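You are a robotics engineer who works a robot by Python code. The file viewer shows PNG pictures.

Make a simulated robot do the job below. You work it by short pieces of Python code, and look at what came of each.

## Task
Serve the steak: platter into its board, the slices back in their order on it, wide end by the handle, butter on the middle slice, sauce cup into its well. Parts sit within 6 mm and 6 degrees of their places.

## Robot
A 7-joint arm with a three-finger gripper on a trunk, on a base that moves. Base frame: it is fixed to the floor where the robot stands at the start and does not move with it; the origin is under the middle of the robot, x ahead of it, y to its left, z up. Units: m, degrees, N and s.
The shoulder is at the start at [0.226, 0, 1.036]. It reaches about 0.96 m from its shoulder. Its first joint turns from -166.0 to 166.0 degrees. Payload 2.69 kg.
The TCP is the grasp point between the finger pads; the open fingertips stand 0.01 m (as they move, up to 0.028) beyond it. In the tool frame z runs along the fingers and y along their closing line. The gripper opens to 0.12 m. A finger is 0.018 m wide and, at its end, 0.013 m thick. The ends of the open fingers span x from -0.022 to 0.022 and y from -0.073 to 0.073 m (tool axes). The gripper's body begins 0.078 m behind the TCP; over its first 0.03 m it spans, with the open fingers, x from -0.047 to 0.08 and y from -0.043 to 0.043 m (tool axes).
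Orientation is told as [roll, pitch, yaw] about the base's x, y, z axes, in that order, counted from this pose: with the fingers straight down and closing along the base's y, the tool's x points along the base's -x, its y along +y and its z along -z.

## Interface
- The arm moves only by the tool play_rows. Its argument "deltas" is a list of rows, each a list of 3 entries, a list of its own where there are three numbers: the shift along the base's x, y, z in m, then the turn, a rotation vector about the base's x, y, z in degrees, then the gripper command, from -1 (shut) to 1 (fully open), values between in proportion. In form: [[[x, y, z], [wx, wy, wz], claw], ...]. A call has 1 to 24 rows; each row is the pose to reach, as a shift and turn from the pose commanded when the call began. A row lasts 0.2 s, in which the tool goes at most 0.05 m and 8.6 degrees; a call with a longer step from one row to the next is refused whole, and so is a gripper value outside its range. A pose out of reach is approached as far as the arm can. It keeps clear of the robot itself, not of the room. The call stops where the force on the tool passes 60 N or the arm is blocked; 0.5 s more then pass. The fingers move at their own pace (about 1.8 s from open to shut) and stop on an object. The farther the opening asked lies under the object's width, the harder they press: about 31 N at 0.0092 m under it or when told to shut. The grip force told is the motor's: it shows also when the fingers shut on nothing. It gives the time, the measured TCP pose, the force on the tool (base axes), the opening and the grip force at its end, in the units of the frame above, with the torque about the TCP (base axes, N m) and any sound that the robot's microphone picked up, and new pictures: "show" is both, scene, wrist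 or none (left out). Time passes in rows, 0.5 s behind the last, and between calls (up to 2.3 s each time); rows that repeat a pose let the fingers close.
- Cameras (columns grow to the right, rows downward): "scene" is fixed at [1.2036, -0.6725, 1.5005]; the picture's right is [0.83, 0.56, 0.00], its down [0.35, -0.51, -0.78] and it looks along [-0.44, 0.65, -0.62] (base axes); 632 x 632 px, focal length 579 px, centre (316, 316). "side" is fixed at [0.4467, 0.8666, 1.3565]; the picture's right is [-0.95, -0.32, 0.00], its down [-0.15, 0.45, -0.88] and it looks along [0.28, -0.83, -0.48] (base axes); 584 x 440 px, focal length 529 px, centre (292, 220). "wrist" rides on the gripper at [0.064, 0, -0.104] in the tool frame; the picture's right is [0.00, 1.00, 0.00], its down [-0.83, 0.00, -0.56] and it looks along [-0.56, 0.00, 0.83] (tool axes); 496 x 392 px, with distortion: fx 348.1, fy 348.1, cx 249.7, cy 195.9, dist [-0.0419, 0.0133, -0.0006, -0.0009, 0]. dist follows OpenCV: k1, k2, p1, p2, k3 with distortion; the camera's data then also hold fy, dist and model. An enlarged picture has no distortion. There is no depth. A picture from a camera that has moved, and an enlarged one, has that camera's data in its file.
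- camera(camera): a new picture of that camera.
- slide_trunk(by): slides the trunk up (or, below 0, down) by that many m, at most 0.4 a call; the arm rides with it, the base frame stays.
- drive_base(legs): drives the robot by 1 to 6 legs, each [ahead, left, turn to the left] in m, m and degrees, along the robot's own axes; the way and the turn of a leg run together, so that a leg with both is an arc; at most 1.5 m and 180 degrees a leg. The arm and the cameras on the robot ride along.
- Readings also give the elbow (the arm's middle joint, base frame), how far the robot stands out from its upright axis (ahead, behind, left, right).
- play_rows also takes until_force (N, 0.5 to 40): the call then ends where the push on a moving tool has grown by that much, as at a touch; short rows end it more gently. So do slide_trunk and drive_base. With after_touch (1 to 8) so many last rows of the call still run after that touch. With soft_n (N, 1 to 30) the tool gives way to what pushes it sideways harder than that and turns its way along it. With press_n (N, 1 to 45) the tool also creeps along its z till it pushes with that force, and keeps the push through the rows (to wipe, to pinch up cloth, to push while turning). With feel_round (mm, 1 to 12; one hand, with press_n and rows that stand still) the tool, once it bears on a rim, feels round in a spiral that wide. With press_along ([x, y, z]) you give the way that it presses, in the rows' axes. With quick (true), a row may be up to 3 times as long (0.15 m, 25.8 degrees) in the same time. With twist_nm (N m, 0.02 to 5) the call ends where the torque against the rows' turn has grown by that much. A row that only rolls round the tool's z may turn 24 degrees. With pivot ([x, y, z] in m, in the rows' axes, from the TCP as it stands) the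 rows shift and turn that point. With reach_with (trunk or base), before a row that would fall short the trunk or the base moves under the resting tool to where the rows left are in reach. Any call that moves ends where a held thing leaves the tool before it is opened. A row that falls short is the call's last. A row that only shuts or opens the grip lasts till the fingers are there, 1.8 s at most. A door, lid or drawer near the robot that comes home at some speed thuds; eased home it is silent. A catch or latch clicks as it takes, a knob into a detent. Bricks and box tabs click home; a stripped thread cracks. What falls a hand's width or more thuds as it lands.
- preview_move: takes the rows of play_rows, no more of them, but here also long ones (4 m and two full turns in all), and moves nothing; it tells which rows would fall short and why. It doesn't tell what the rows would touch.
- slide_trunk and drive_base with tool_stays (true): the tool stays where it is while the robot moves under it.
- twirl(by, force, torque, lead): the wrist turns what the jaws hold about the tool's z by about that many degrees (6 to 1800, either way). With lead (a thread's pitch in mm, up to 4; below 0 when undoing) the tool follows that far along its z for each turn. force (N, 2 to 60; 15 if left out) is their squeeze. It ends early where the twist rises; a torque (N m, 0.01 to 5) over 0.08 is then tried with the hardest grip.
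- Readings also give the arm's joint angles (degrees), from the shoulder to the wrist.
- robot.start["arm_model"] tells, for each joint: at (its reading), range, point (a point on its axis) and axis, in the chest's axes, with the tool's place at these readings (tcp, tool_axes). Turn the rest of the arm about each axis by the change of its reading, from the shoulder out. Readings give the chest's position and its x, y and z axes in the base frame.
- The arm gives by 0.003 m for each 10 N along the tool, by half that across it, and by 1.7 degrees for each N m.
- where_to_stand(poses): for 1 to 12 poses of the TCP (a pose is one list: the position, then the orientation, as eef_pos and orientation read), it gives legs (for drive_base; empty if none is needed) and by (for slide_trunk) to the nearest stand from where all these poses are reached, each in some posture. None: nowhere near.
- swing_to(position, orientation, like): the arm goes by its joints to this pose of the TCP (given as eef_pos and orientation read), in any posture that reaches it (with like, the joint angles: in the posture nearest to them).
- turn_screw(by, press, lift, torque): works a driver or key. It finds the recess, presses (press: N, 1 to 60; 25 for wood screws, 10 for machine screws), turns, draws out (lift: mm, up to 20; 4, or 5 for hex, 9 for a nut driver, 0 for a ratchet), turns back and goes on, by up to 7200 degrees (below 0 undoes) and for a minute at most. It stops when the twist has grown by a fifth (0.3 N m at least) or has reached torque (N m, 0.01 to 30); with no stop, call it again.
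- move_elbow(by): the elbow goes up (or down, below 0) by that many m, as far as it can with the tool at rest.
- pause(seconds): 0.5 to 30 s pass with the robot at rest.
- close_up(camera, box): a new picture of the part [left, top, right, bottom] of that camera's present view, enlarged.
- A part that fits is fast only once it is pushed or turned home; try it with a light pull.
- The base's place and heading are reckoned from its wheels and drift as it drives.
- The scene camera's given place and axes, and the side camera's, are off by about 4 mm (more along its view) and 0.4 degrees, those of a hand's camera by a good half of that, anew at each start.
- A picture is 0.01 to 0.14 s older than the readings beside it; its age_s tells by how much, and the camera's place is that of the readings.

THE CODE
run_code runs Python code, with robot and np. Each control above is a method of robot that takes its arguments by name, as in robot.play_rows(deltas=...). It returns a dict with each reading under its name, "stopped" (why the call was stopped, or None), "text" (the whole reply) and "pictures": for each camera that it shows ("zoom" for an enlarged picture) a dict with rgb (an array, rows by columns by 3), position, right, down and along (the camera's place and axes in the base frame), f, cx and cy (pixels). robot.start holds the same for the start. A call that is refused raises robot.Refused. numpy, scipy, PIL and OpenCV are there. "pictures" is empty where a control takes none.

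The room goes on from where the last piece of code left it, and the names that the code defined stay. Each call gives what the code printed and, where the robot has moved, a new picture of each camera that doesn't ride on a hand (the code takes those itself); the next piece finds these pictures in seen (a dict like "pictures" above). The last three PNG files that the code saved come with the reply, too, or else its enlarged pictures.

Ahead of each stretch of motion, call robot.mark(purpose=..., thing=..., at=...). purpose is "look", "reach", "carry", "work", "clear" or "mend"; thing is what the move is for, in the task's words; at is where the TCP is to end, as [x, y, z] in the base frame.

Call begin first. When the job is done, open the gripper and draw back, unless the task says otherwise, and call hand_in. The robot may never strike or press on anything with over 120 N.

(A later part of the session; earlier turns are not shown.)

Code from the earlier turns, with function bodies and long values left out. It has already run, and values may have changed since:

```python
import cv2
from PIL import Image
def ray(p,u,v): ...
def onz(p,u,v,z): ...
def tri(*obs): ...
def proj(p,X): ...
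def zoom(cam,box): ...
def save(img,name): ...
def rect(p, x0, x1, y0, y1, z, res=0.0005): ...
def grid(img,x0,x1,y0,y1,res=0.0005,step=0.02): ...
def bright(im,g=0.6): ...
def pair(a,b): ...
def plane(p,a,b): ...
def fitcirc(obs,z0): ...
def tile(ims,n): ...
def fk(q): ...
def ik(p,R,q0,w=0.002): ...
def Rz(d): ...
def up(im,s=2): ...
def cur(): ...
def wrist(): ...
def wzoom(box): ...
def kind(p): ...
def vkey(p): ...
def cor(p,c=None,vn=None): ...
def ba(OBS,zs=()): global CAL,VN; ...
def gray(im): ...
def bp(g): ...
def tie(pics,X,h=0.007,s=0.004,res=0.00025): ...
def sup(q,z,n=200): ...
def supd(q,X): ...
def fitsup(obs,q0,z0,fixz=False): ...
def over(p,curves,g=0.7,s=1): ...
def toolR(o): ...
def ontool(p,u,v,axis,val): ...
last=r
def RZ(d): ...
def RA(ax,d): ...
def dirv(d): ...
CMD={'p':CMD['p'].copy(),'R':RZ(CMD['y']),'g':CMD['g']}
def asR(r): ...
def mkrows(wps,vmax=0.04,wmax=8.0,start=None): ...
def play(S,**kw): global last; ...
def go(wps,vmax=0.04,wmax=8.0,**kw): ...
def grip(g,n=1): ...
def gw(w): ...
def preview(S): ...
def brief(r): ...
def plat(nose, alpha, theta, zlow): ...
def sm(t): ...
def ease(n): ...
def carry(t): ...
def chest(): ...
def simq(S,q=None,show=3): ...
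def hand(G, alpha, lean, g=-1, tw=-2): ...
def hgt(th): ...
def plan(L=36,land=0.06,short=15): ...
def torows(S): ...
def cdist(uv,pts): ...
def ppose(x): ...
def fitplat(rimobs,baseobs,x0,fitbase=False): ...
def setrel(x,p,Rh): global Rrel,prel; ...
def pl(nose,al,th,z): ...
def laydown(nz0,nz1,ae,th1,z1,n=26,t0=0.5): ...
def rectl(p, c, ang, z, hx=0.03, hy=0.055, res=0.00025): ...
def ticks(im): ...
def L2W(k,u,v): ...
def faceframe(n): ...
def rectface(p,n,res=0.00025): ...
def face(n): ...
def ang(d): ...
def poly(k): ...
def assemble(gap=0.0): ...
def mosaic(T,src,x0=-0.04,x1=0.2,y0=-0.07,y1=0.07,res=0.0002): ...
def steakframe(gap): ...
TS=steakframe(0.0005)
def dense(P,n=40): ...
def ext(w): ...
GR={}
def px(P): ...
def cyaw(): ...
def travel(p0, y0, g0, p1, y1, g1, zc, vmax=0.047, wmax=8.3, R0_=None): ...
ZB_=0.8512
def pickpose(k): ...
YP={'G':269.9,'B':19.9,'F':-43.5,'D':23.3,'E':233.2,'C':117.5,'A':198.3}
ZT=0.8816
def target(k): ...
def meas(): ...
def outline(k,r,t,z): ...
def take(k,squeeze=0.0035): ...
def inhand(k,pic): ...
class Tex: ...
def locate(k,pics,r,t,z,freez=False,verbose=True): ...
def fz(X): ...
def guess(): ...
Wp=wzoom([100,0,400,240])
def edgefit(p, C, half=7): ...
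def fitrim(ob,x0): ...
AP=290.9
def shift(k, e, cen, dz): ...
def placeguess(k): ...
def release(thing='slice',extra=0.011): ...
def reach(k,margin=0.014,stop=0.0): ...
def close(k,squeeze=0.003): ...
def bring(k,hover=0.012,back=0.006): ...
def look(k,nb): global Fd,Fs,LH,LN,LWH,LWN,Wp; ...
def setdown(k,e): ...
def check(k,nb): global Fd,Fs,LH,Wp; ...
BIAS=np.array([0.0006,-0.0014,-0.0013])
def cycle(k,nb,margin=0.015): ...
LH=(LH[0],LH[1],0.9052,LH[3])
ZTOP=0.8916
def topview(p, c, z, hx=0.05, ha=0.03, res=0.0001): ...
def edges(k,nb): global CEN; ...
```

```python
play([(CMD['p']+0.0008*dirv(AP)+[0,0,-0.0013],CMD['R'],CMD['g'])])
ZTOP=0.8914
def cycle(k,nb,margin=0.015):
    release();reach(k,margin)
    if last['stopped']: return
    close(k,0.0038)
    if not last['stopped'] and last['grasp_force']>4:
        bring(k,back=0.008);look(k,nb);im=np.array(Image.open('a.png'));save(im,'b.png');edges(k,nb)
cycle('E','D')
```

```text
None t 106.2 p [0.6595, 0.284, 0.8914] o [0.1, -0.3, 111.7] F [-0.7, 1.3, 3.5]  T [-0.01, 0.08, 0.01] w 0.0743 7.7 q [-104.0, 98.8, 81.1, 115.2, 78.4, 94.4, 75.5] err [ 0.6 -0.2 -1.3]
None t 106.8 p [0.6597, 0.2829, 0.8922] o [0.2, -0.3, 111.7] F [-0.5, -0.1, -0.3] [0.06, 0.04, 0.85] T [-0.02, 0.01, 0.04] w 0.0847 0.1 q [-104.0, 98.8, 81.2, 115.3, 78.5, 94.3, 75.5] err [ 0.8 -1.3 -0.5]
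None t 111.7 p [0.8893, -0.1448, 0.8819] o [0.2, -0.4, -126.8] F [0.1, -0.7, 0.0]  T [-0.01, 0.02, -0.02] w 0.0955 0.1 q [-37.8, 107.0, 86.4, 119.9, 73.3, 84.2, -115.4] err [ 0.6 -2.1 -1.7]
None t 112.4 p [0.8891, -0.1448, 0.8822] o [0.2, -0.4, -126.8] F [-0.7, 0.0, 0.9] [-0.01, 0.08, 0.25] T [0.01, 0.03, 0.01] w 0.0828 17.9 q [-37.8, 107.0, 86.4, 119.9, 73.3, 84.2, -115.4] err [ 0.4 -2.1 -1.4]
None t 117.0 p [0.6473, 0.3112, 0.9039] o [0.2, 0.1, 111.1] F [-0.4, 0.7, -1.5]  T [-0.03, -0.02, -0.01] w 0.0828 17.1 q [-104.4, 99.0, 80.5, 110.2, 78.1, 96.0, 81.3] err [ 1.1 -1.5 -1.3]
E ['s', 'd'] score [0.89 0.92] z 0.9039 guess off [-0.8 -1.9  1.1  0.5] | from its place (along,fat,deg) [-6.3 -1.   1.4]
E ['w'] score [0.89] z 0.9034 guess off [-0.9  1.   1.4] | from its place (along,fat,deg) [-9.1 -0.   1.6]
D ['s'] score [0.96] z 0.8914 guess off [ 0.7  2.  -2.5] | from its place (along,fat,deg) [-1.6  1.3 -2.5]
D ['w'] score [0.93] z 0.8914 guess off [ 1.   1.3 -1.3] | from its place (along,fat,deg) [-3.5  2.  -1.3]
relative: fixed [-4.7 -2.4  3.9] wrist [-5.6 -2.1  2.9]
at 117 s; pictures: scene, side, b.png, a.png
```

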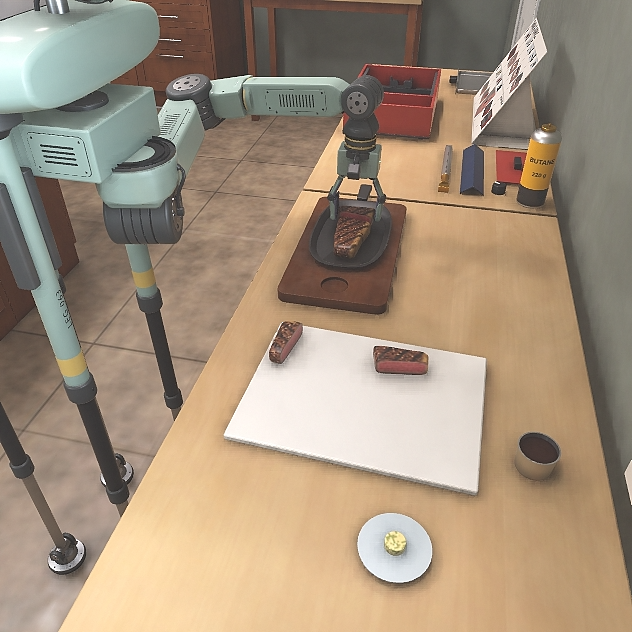

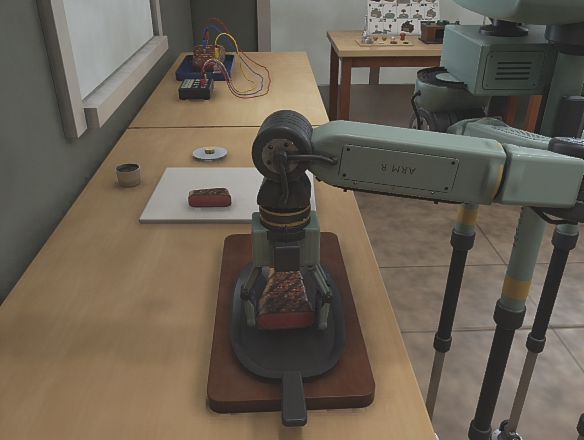

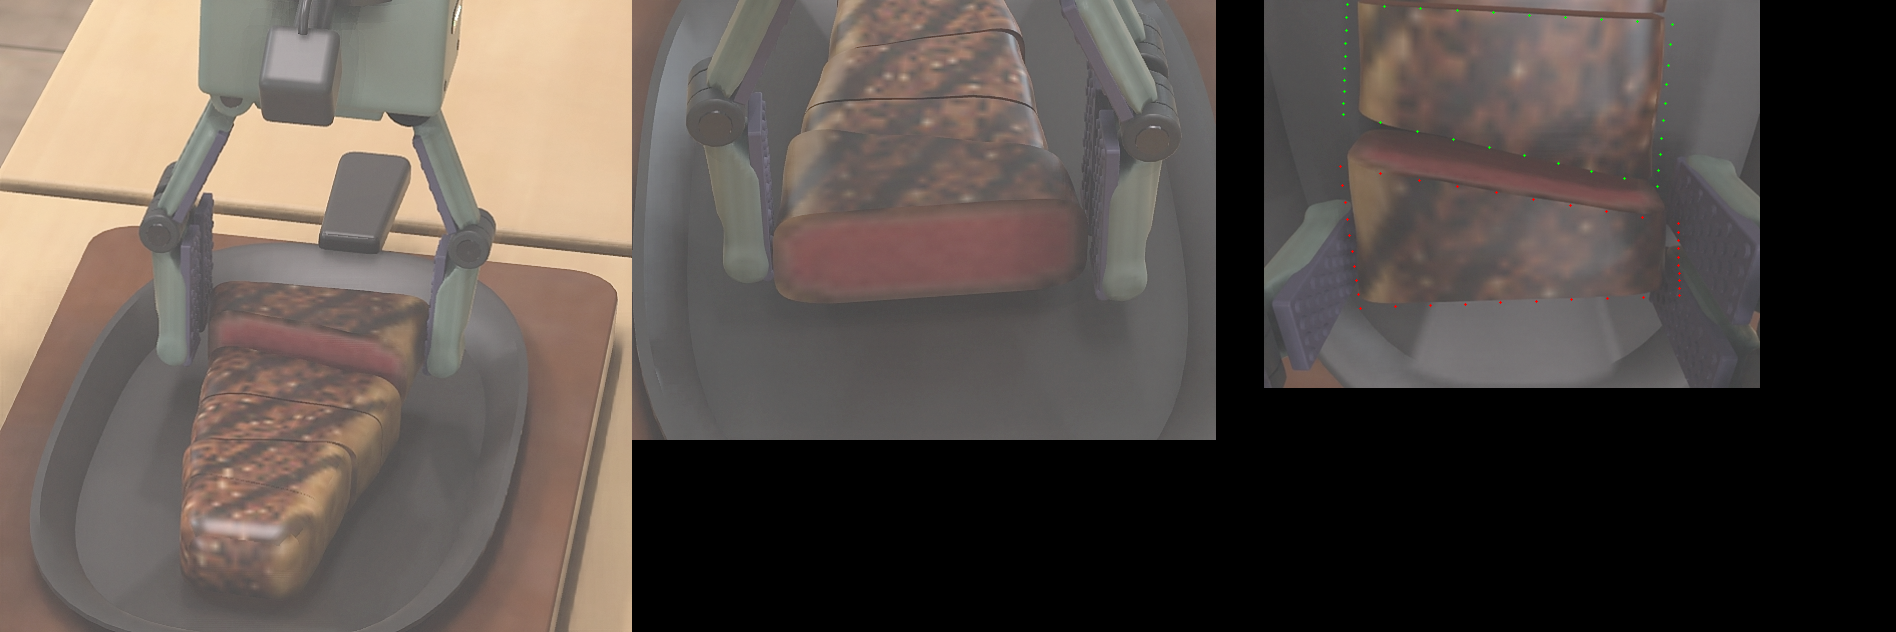

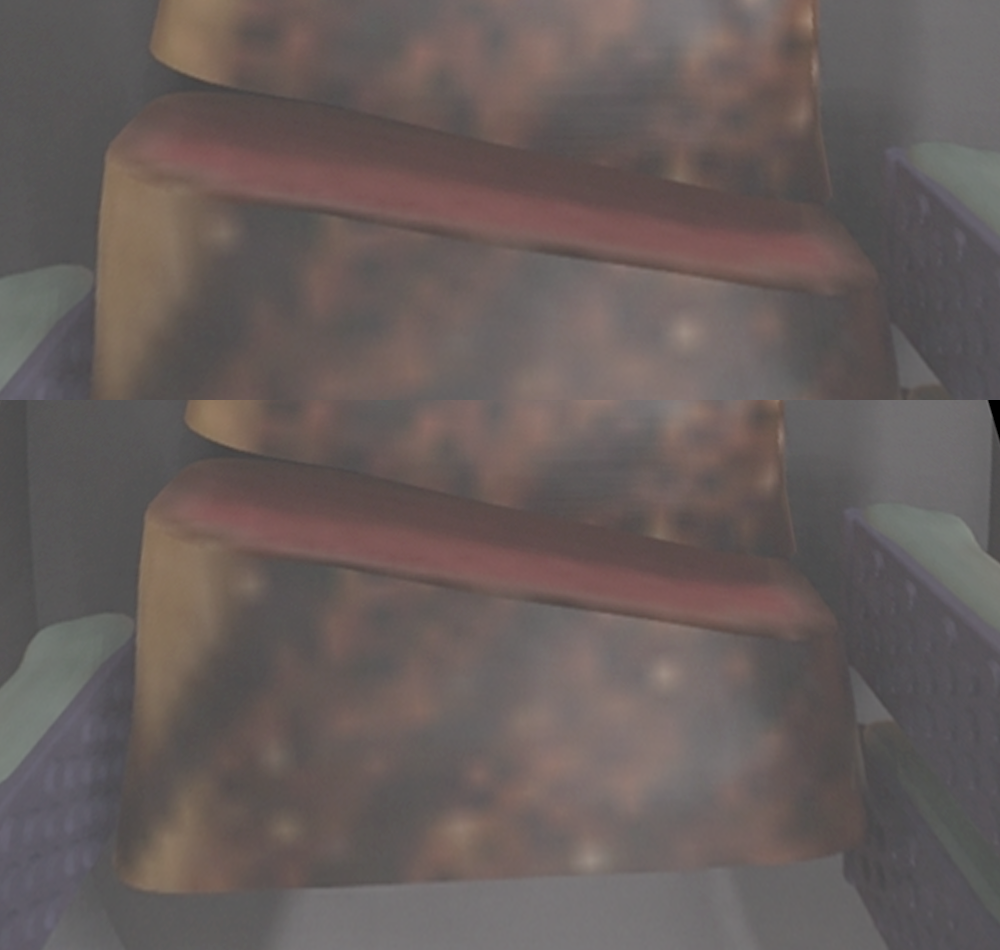

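```python
ZTOP=0.8910
setdown('E',[-4.9,-0.9,3.4]);check('E','D')
```

```text
None t 118.0 p [0.6493, 0.3075, 0.8922] o [0.3, -0.1, 107.8] F [-0.8, -0.6, 1.2]  T [0.02, 0.0, -0.04] w 0.0828 16.9 q [-104.2, 98.0, 81.4, 111.4, 79.3, 95.3, 83.7] err [-0.  -1.  -0.2]
E ['s', 'd'] score [0.89 0.93] z 0.8918 guess off [-1.   1.2 -1.8  0.8] | from its place (along,fat,deg) [-1.4 -0.5 -1.8]
E ['w'] score [0.91] z 0.891 guess off [-1.6  0.3 -1.8] | from its place (along,fat,deg) [-3.5 -0.8 -1.8]
D ['w'] score [0.96] z 0.891 guess off [-0.1  0.3 -1.7] | from its place (along,fat,deg) [-2.9  0.6 -1.7]
D ['s'] score [0.97] z 0.891 guess off [ 0.3  2.5 -2.6] | from its place (along,fat,deg) [-2.2  1.2 -2.6]
relative wrist [-0.6 -1.4 -0.1]
at 118 s; pictures: scene, side, a.png
```

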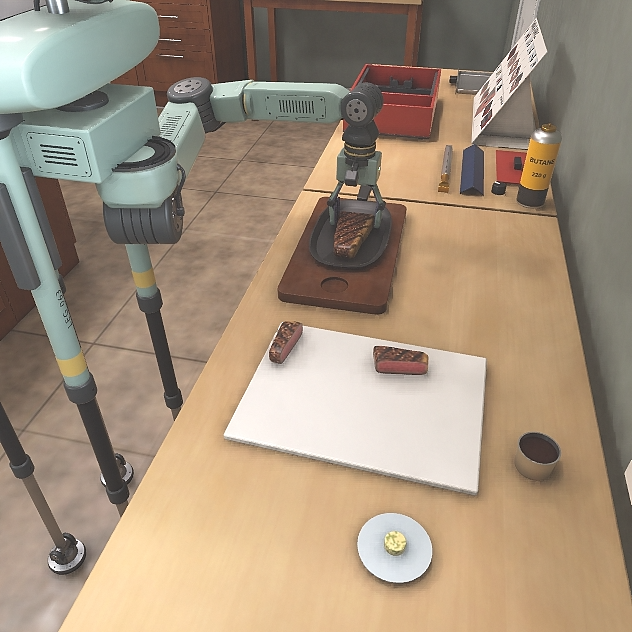

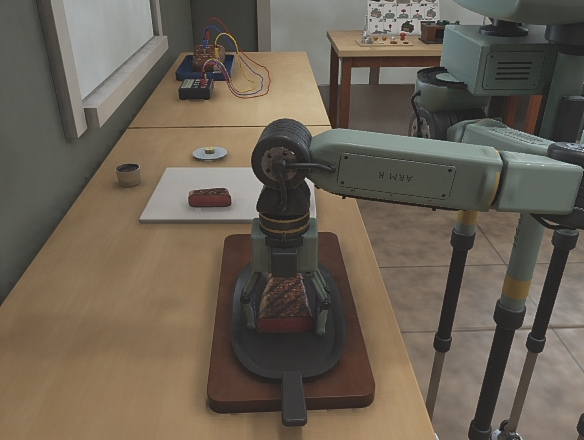

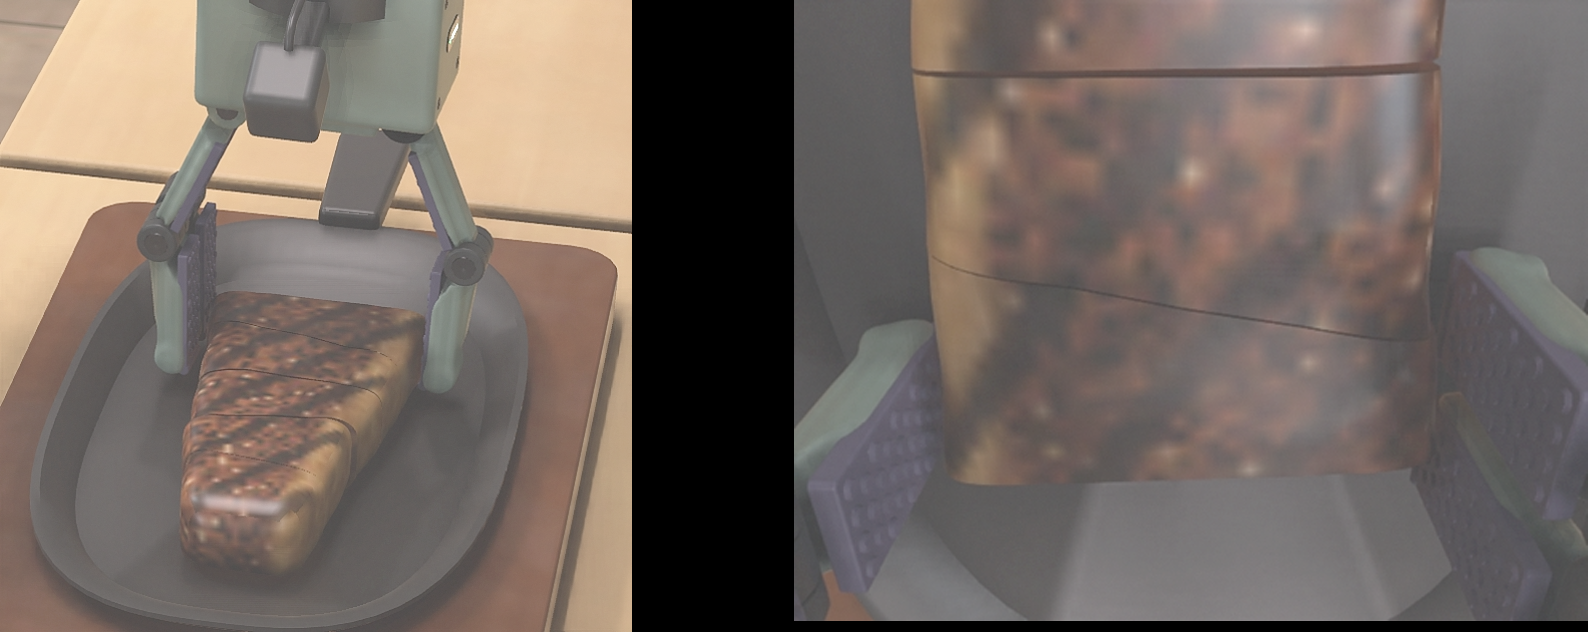

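```python
def pickpose(k):
    g=GR[k];tip={'A':0.0155,'C':0.012}.get(k,0.008)
    p=g['g0'].copy();p[2]=ZB_+tip+ext(g['w']);return p
def cycle(k,nb,margin=0.015):
    release();reach(k,margin)
    if last['stopped']: return
    close(k,0.0032)
    if not last['stopped'] and last['grasp_force']>4:
        bring(k,back=0.009);look(k,nb);im=np.array(Image.open('a.png'));save(im,'b.png');edges(k,nb)
cycle('C','E')
```

```text
None t 118.8 p [0.6503, 0.3072, 0.8908] o [0.2, 0.1, 107.5] F [0.2, -0.3, 0.4] [0.07, -0.33, 0.38] T [-0.01, 0.01, -0.03] w 0.0937 0.1 q [-104.2, 97.9, 81.5, 111.4, 79.4, 95.3, 83.9] err [ 1.  -1.3 -1.6]
None t 122.7 p [0.9316, -0.0323, 0.8846] o [0.1, -0.2, 117.7] F [0.1, 0.4, 0.3]  T [-0.01, -0.03, 0.01] w 0.1032 0.0 q [-46.8, 107.7, 89.3, 110.1, 73.0, 84.9, 19.4] err [ 1.8 -3.1 -1.1]
None t 123.4 p [0.9317, -0.0322, 0.8848] o [0.1, -0.2, 117.7] F [0.1, 0.1, 1.1] [0.18, -0.02, 0.47] T [-0.03, 0.01, -0.02] w 0.0902 14.0 q [-46.8, 107.7, 89.3, 110.1, 73.0, 84.9, 19.4] err [ 1.9 -3.  -0.9]
None t 127.2 p [0.634, 0.341, 0.9064] o [0.2, -0.1, 111.2] F [0.2, -0.2, -1.6]  T [-0.06, 0.0, 0.01] w 0.0902 13.6 q [-104.7, 98.9, 81.0, 105.4, 79.0, 96.3, 86.4] err [ 0.7 -1.9 -0.9]
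C ['s', 'd'] score [0.86 0.72] z 0.9048 guess off [-0.3  1.   0.5  1.4] | from its place (along,fat,deg) [-9.5 -0.   0.5]
C ['w'] score [0.8] z 0.9034 guess off [0.1 3.3 0.9] | from its place (along,fat,deg) [-11.5   1.2   1. ]
E ['s'] score [0.92] z 0.891 guess off [-1.4  2.4 -1.9] | from its place (along,fat,deg) [-2.7 -0.4 -1.9]
E ['w'] score [0.55] z 0.891 guess off [-0.1  0.5 -0.9] | from its place (along,fat,deg) [-3.1  0.7 -0.9]
relative: fixed [-6.8  0.4  2.4] wrist [-8.4  0.5  1.9]
at 127 s; pictures: scene, side, b.png, a.png
```

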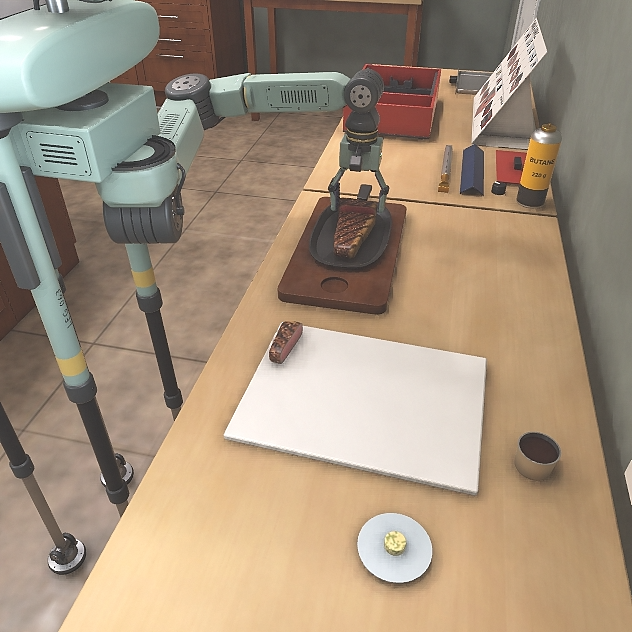

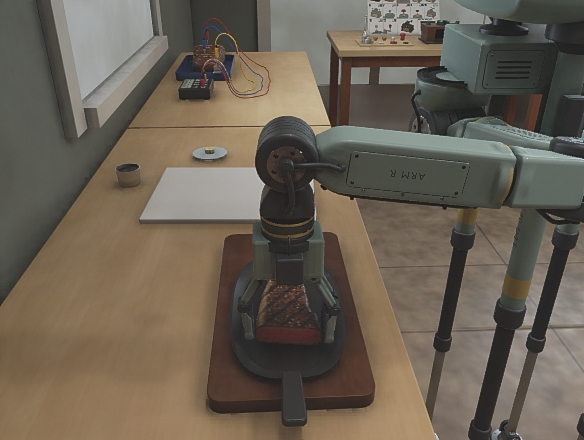

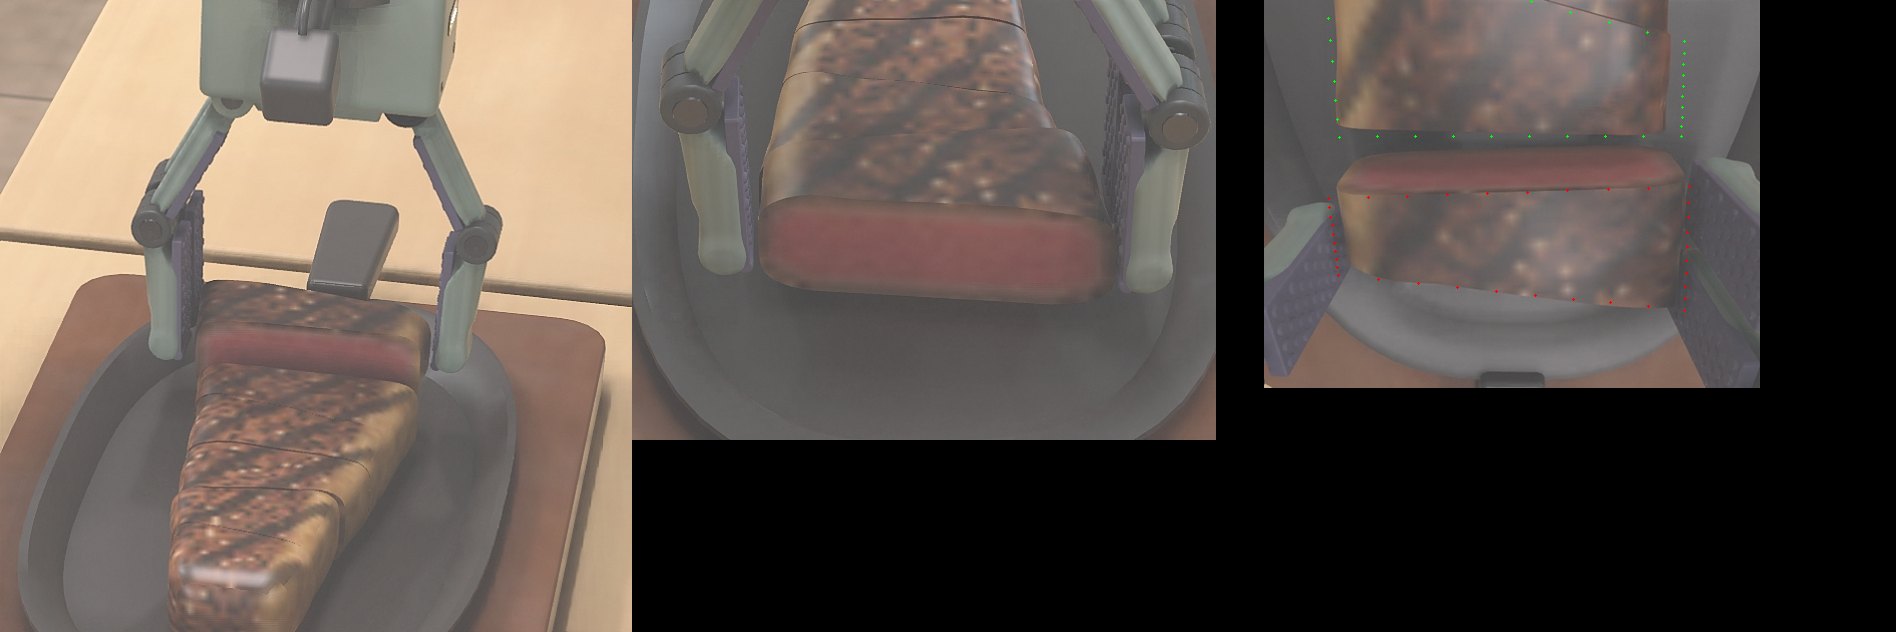

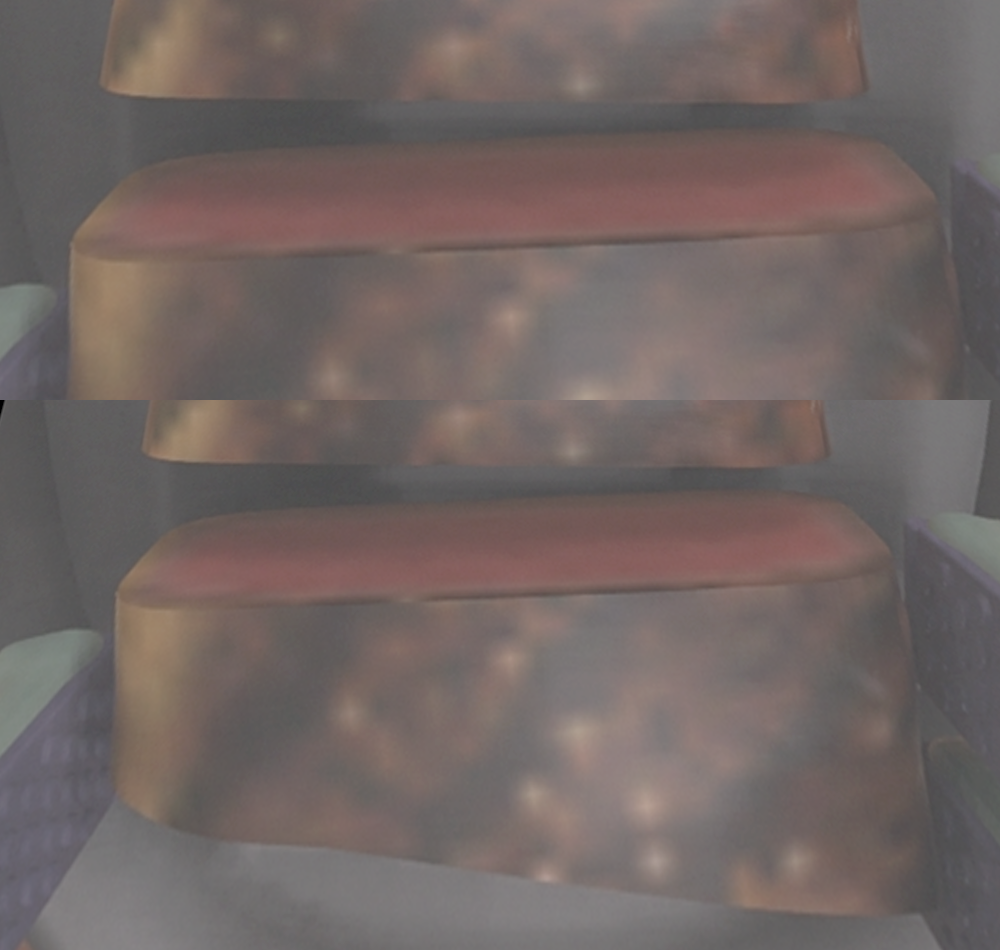

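```python
LH=(LH[0],LH[1],0.9042,LH[3])
setdown('C',[-9.0,-1.9,2.7]);check('C','E')
```

```text
None t 128.2 p [0.6396, 0.3348, 0.8937] o [0.3, -0.1, 108.7] F [0.4, 0.0, 1.7]  T [0.04, 0.04, -0.01] w 0.0902 14.2 q [-104.4, 98.0, 82.0, 106.9, 80.1, 95.5, 87.4] err [ 0.8 -0.6 -0.4]
C ['s', 'd'] score [0.9  0.72] z 0.8921 guess off [ 1.5  2.2 -1.7  1.1] | from its place (along,fat,deg) [-1.6  2.2 -1.7]
C ['w'] score [0.81] z 0.891 guess off [ 1.2  2.3 -2. ] | from its place (along,fat,deg) [-4.4  2.5 -2. ]
E ['w'] score [0.93] z 0.891 guess off [-1.4  1.1 -2. ] | from its place (along,fat,deg) [-4.1 -0.3 -2. ]
E ['s'] score [0.92] z 0.891 guess off [-1.3  2.4 -1.7] | from its place (along,fat,deg) [-2.7 -0.4 -1.7]
relative wrist [-0.3  2.8  0. ]
at 128 s; pictures: scene, side, a.png
```

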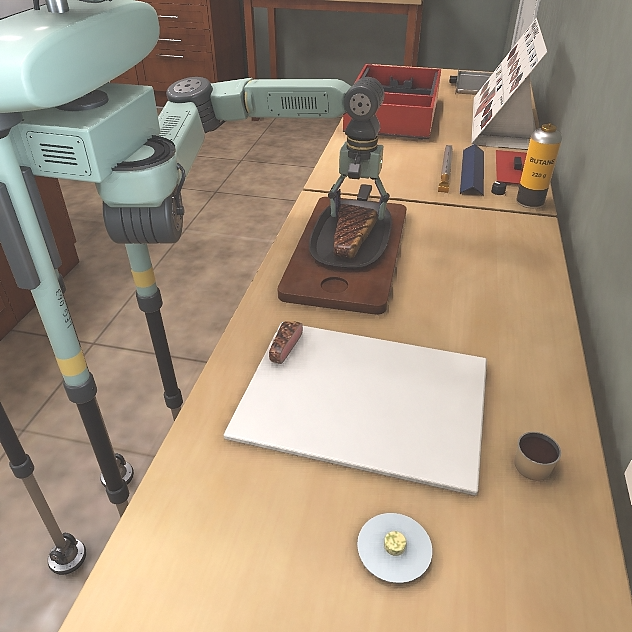

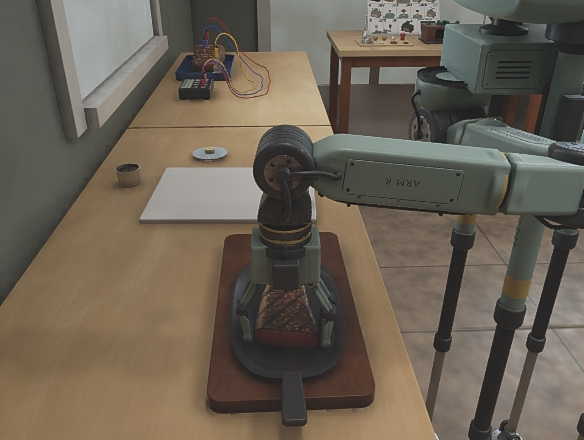

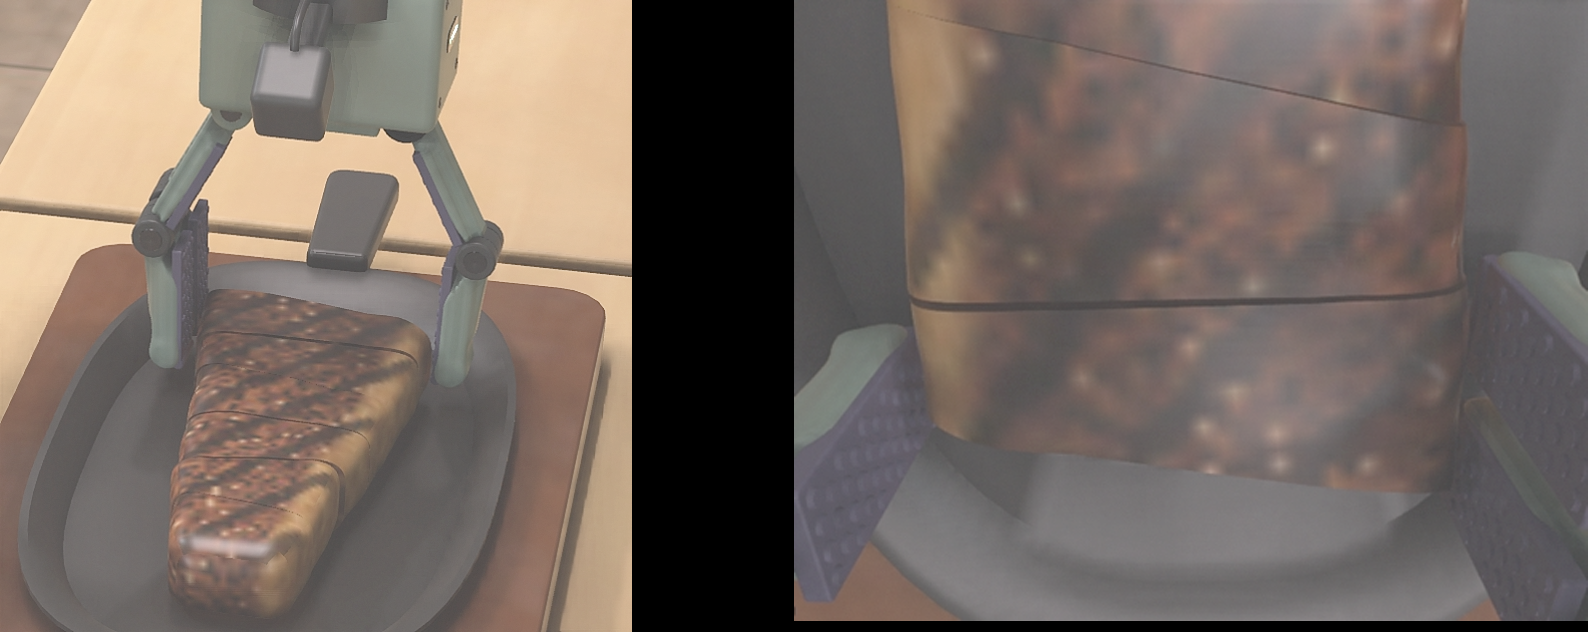

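```python
def pickpose(k):
    g=GR[k];tip={'A':0.0165}.get(k,0.008)
    p=g['g0'].copy();p[2]=ZB_+tip+ext(g['w']);return p
r,t=TS['A'];GR['A']['g0']=Rz(-r)@(np.array([-0.087,GR['A']['gs'][1],0])-t)
pk=pickpose('A')-BIAS
S=travel(CMD['p']+[0,0,0.036],CMD['y'],1,pk+[0,0,0.045],YP['A'],1,0.95)+[(pk,RZ(YP['A']),1)];preview(S);simq(S,show=4)
release(extra=0.010);reach('A',0.019,stop=0.03)
WA=wzoom([60,0,440,260]);LA=locate('A',[WA],0,np.zeros(3),ZT)
c=GR['A']['g0'];a=YP['A']+180
def topv(p,c,a,z,hx=0.06,ha=0.035,res=0.000125):
    A,B=np.meshgrid(np.arange(ha,-ha,-res),np.arange(hx,-hx,-res),indexing='ij')
    P=np.array([c[0],c[1],z])+A.reshape(-1,1)*dirv(a)+B.reshape(-1,1)*dirv(a+90)
    uv=proj(cor(p),P).astype(np.float32).reshape(A.shape+(2,));im=bright(cv2.remap(p['rgb'],uv[...,0],uv[...,1],cv2.INTER_CUBIC),.7).copy()
    cv2.drawMarker(im,(im.shape[1]//2,im.shape[0]//2),(0,255,0),cv2.MARKER_CROSS,20);return im
cw=Rz(LA[0])@c+LA[1]
im=topv(WA,cw,a,0.871);w=GR['A']['w']/2/0.000125
for xa,xb,s in [(-.009,.009,-1),(.004,.022,1),(-.022,-.004,1)]: cv2.line(im,(int(480+s*w),int(280-xa/0.000125)),(int(480+s*w),int(280-xb/0.000125)),(0,0,255),2)
save(im,'a.png')
```

```text
every row is in reach
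3 [0.674 0.198 0.948] [-105.  108.   74.  125.   66.   92.   39.] 0.0 elb [0.31 0.19 1.16]
7 [0.714 0.036 0.948] [-95. 124.  69. 139.  53.  77. -15.] 0.0 elb [0.38 0.17 1.24]
11 [ 0.749 -0.102  0.935] [-66. 124.  70. 141.  54.  75. -75.] 0.0 elb [0.53 0.18 1.25]
None t 128.8 p [0.6397, 0.3351, 0.8933] o [0.3, -0.1, 108.7] F [-0.4, 0.3, -0.6] [0.19, 0.0, 0.36] T [0.0, -0.05, 0.02] w 0.0996 0.3 q [-104.4, 97.9, 82.1, 107.0, 80.2, 95.4, 87.3] err [ 0.9 -0.3 -0.8]
None t 132.2 p [0.7492, -0.1045, 0.9248] o [0.3, -0.3, -161.6] F [0.4, 0.8, 0.1]  T [0.0, 0.02, 0.02] w 0.1099 0.1 q [-59.8, 109.1, 69.9, 142.1, 62.5, 86.4, -83.6] err [ 0.1 -2.9 -0.9]
A ['w'] score [0.91] z 0.8816 guess off [ 0.1  0.8 -0.3] | from its place (along,fat,deg) [467.4 -48.3  87.2]
at 132 s; pictures: scene, side, a.png
```

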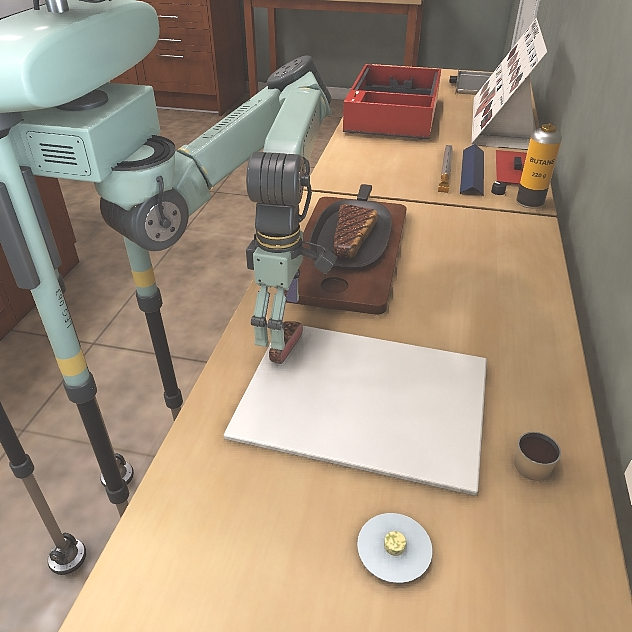

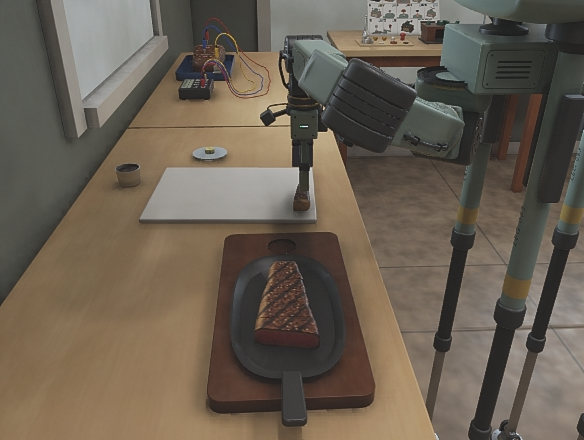

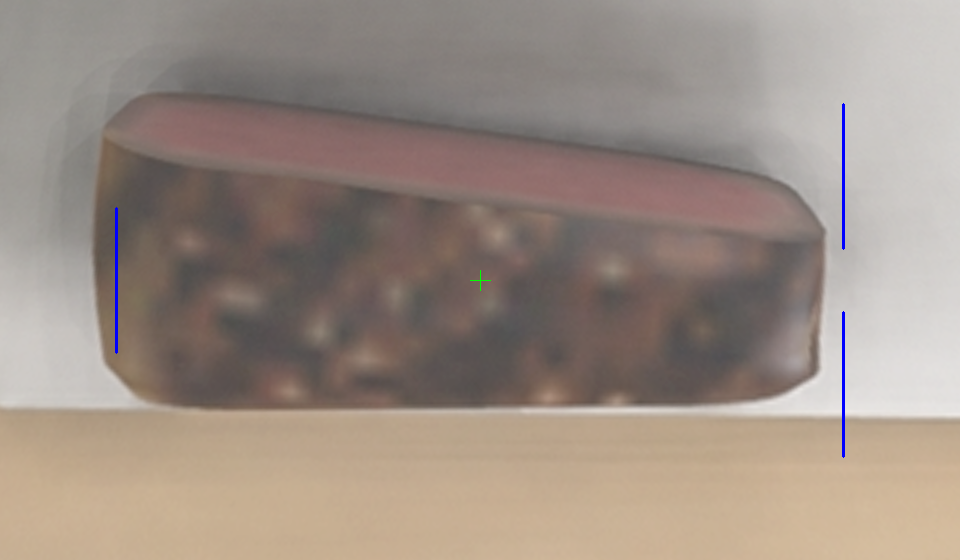

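```python
GR['A']['g0']=cw+0.0026*dirv(a+90)-0.0015*dirv(a);GR['A']['w']=0.0915
pk=pickpose('A')-BIAS+[0,0.0005,0];R=RZ(YP['A'])
play([(pk+[0,0,h],R,gw(0.107)) for h in (0.022,0.009,0.0)])
close('A',0.0032)
if not last['stopped'] and last['grasp_force']>4:
    bring('A',hover=0.016,back=0.008);look('A','C');im=np.array(Image.open('a.png'));save(im,'b.png');edges('A','C')
```

```text
None t 133.2 p [0.7474, -0.0996, 0.8896] o [0.3, -0.3, -161.6] F [-0.2, -0.6, -0.1]  T [-0.02, -0.01, 0.02] w 0.1068 0.1 q [-59.9, 107.5, 76.0, 144.7, 68.3, 83.3, -84.3] err [ 0.4 -1.3  0.1]
None t 133.9 p [0.7474, -0.0997, 0.8895] o [0.5, -0.2, -161.6] F [0.9, -0.6, 0.0] [-0.1, 0.0, 0.21] T [-0.07, 0.01, 0.0] w 0.0908 7.7 q [-60.0, 107.5, 76.0, 144.7, 68.3, 83.2, -84.3] err [ 0.4 -1.4 -0. ]
None t 137.7 p [0.6282, 0.3628, 0.9148] o [0.4, -0.1, 111.0] F [-0.6, -1.2, -0.2]  T [0.01, -0.04, 0.0] w 0.0908 7.1 q [-103.7, 98.5, 80.3, 101.0, 79.8, 98.2, 90.0] err [ 0.6 -0.9 -1. ]
A ['s', 'd'] score [0.66 0.83] z 0.9085 guess off [ 1.1 -1.   0.4  1.2] | from its place (along,fat,deg) [-7.2  0.8  0.5]
A ['w'] score [0.86] z 0.9073 guess off [ 1.7  1.9 -0.2] | from its place (along,fat,deg) [-9.7  2.4 -0.2]
C ['s'] score [0.78] z 0.891 guess off [ 1.2  2.7 -4.3] | from its place (along,fat,deg) [-2.1  2.1 -4.3]
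C ['w'] score [0.71] z 0.891 guess off [ 2.8  1.3 -2. ] | from its place (along,fat,deg) [-2.8  3.7 -2. ]
relative: fixed [-5.1 -1.3  4.7] wrist [-6.8 -1.3  1.8]
at 138 s; pictures: scene, side, b.png, a.png
```

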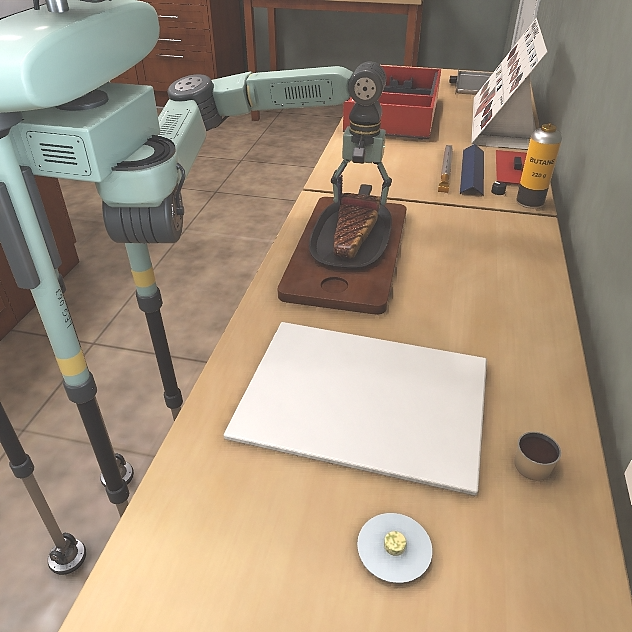

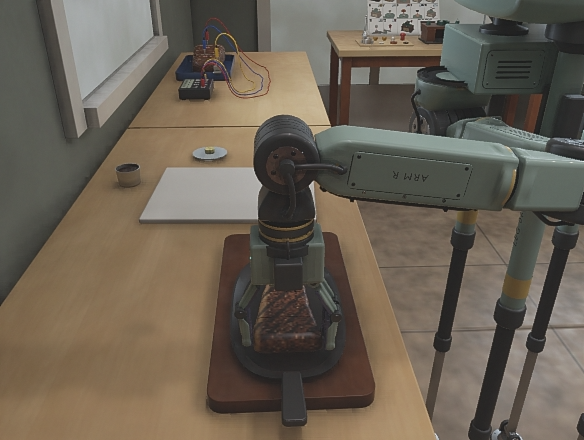

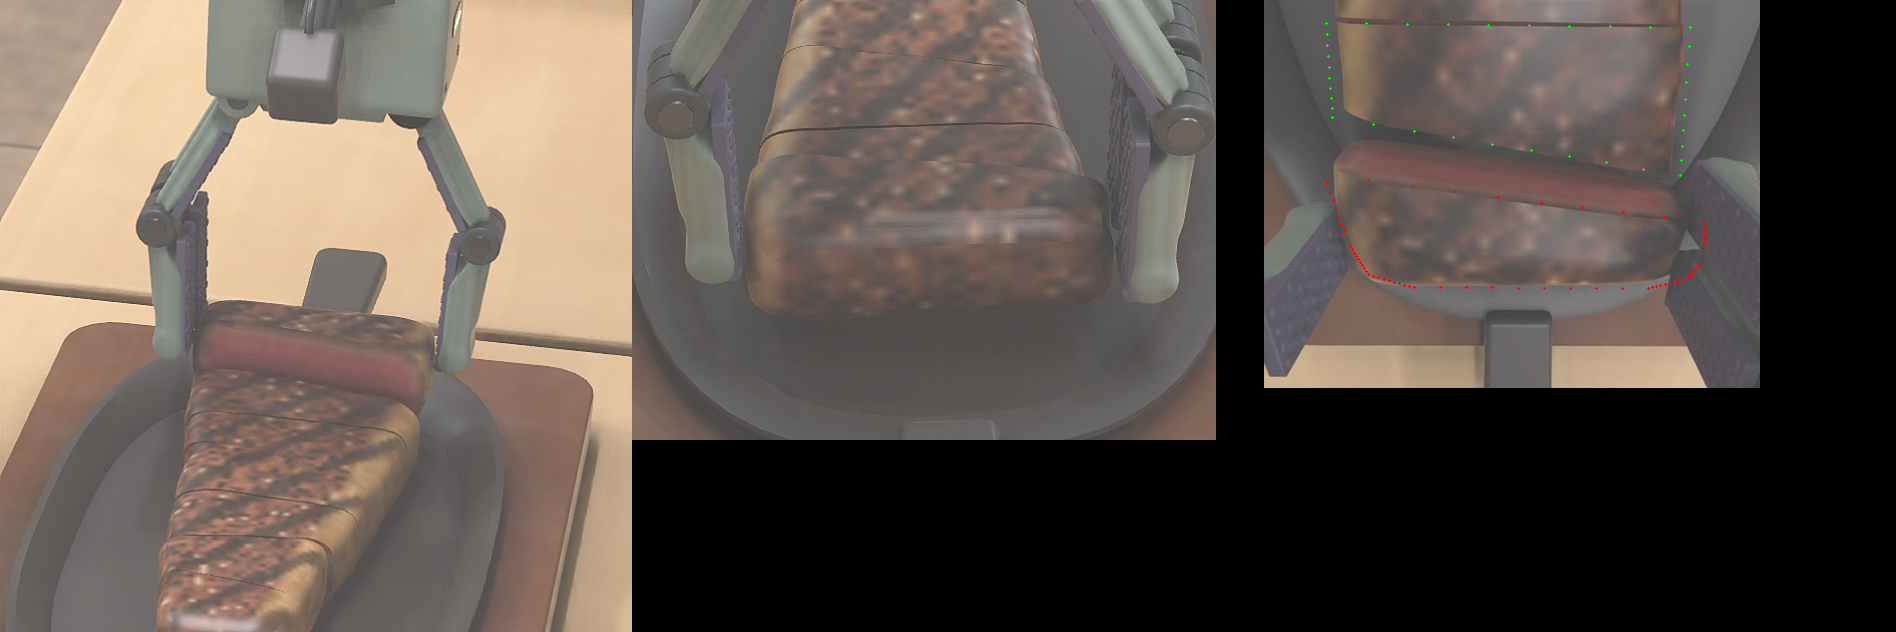

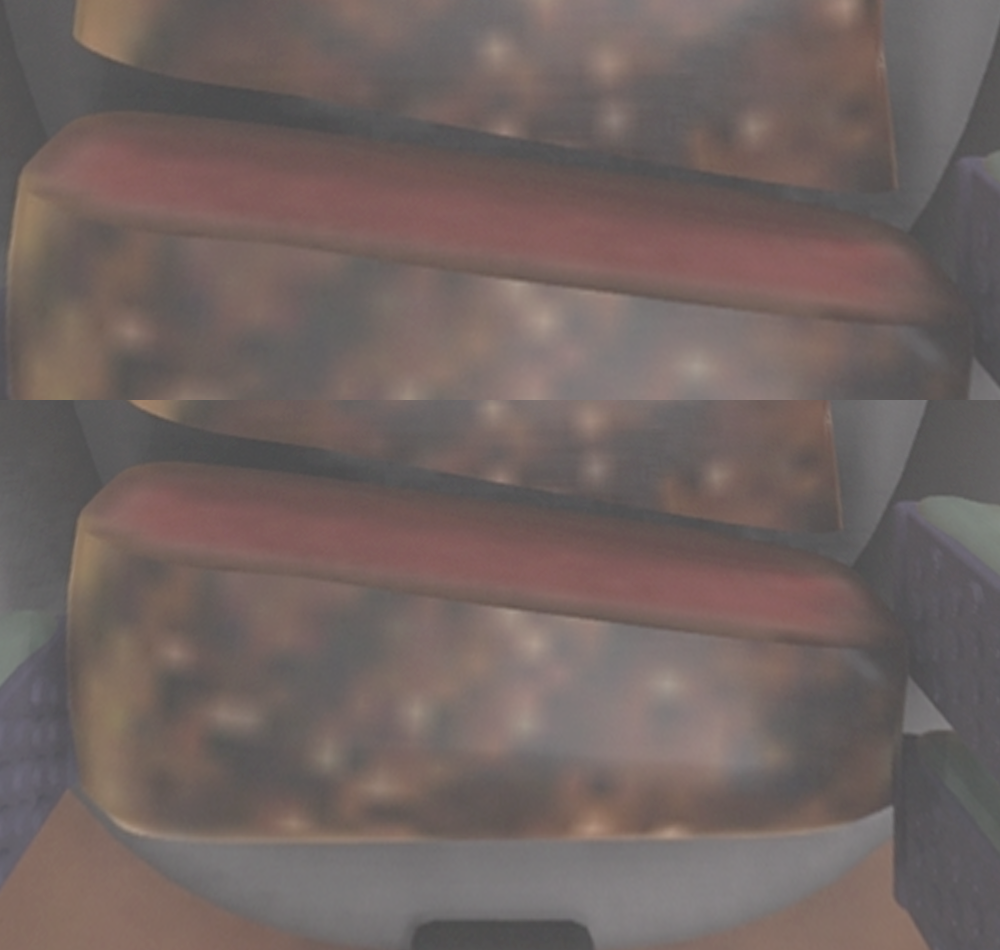

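```python
LH=(LH[0],LH[1],0.9080,LH[3])
setdown('A',[-6.3,-0.5,2.9]);check('A','C')
```

```text
None t 138.8 p [0.6321, 0.3564, 0.8973] o [0.4, -0.1, 108.6] F [-0.3, 0.0, -0.4]  T [0.0, -0.02, 0.03] w 0.0908 7.6 q [-103.9, 97.3, 81.5, 102.8, 81.1, 97.0, 91.2] err [ 1.4 -1.5 -1.5]
A ['s', 'd'] score [0.83 0.83] z 0.8922 guess off [ 1.4  1.4 -2.3  1.2] | from its place (along,fat,deg) [-0.8  1.8 -2.3]
A ['w'] score [0.85] z 0.891 guess off [ 0.6  1.2 -2.7] | from its place (along,fat,deg) [-3.5  1.6 -2.7]
C ['w'] score [0.72] z 0.891 guess off [ 1.   1.2 -2. ] | from its place (along,fat,deg) [-3.3  1.9 -2. ]
C ['s'] score [0.89] z 0.891 guess off [ 1.3  3.1 -2.8] | from its place (along,fat,deg) [-2.5  2.3 -2.8]
relative wrist [-0.2 -0.3 -0.7]
at 139 s; pictures: scene, side, a.png
```

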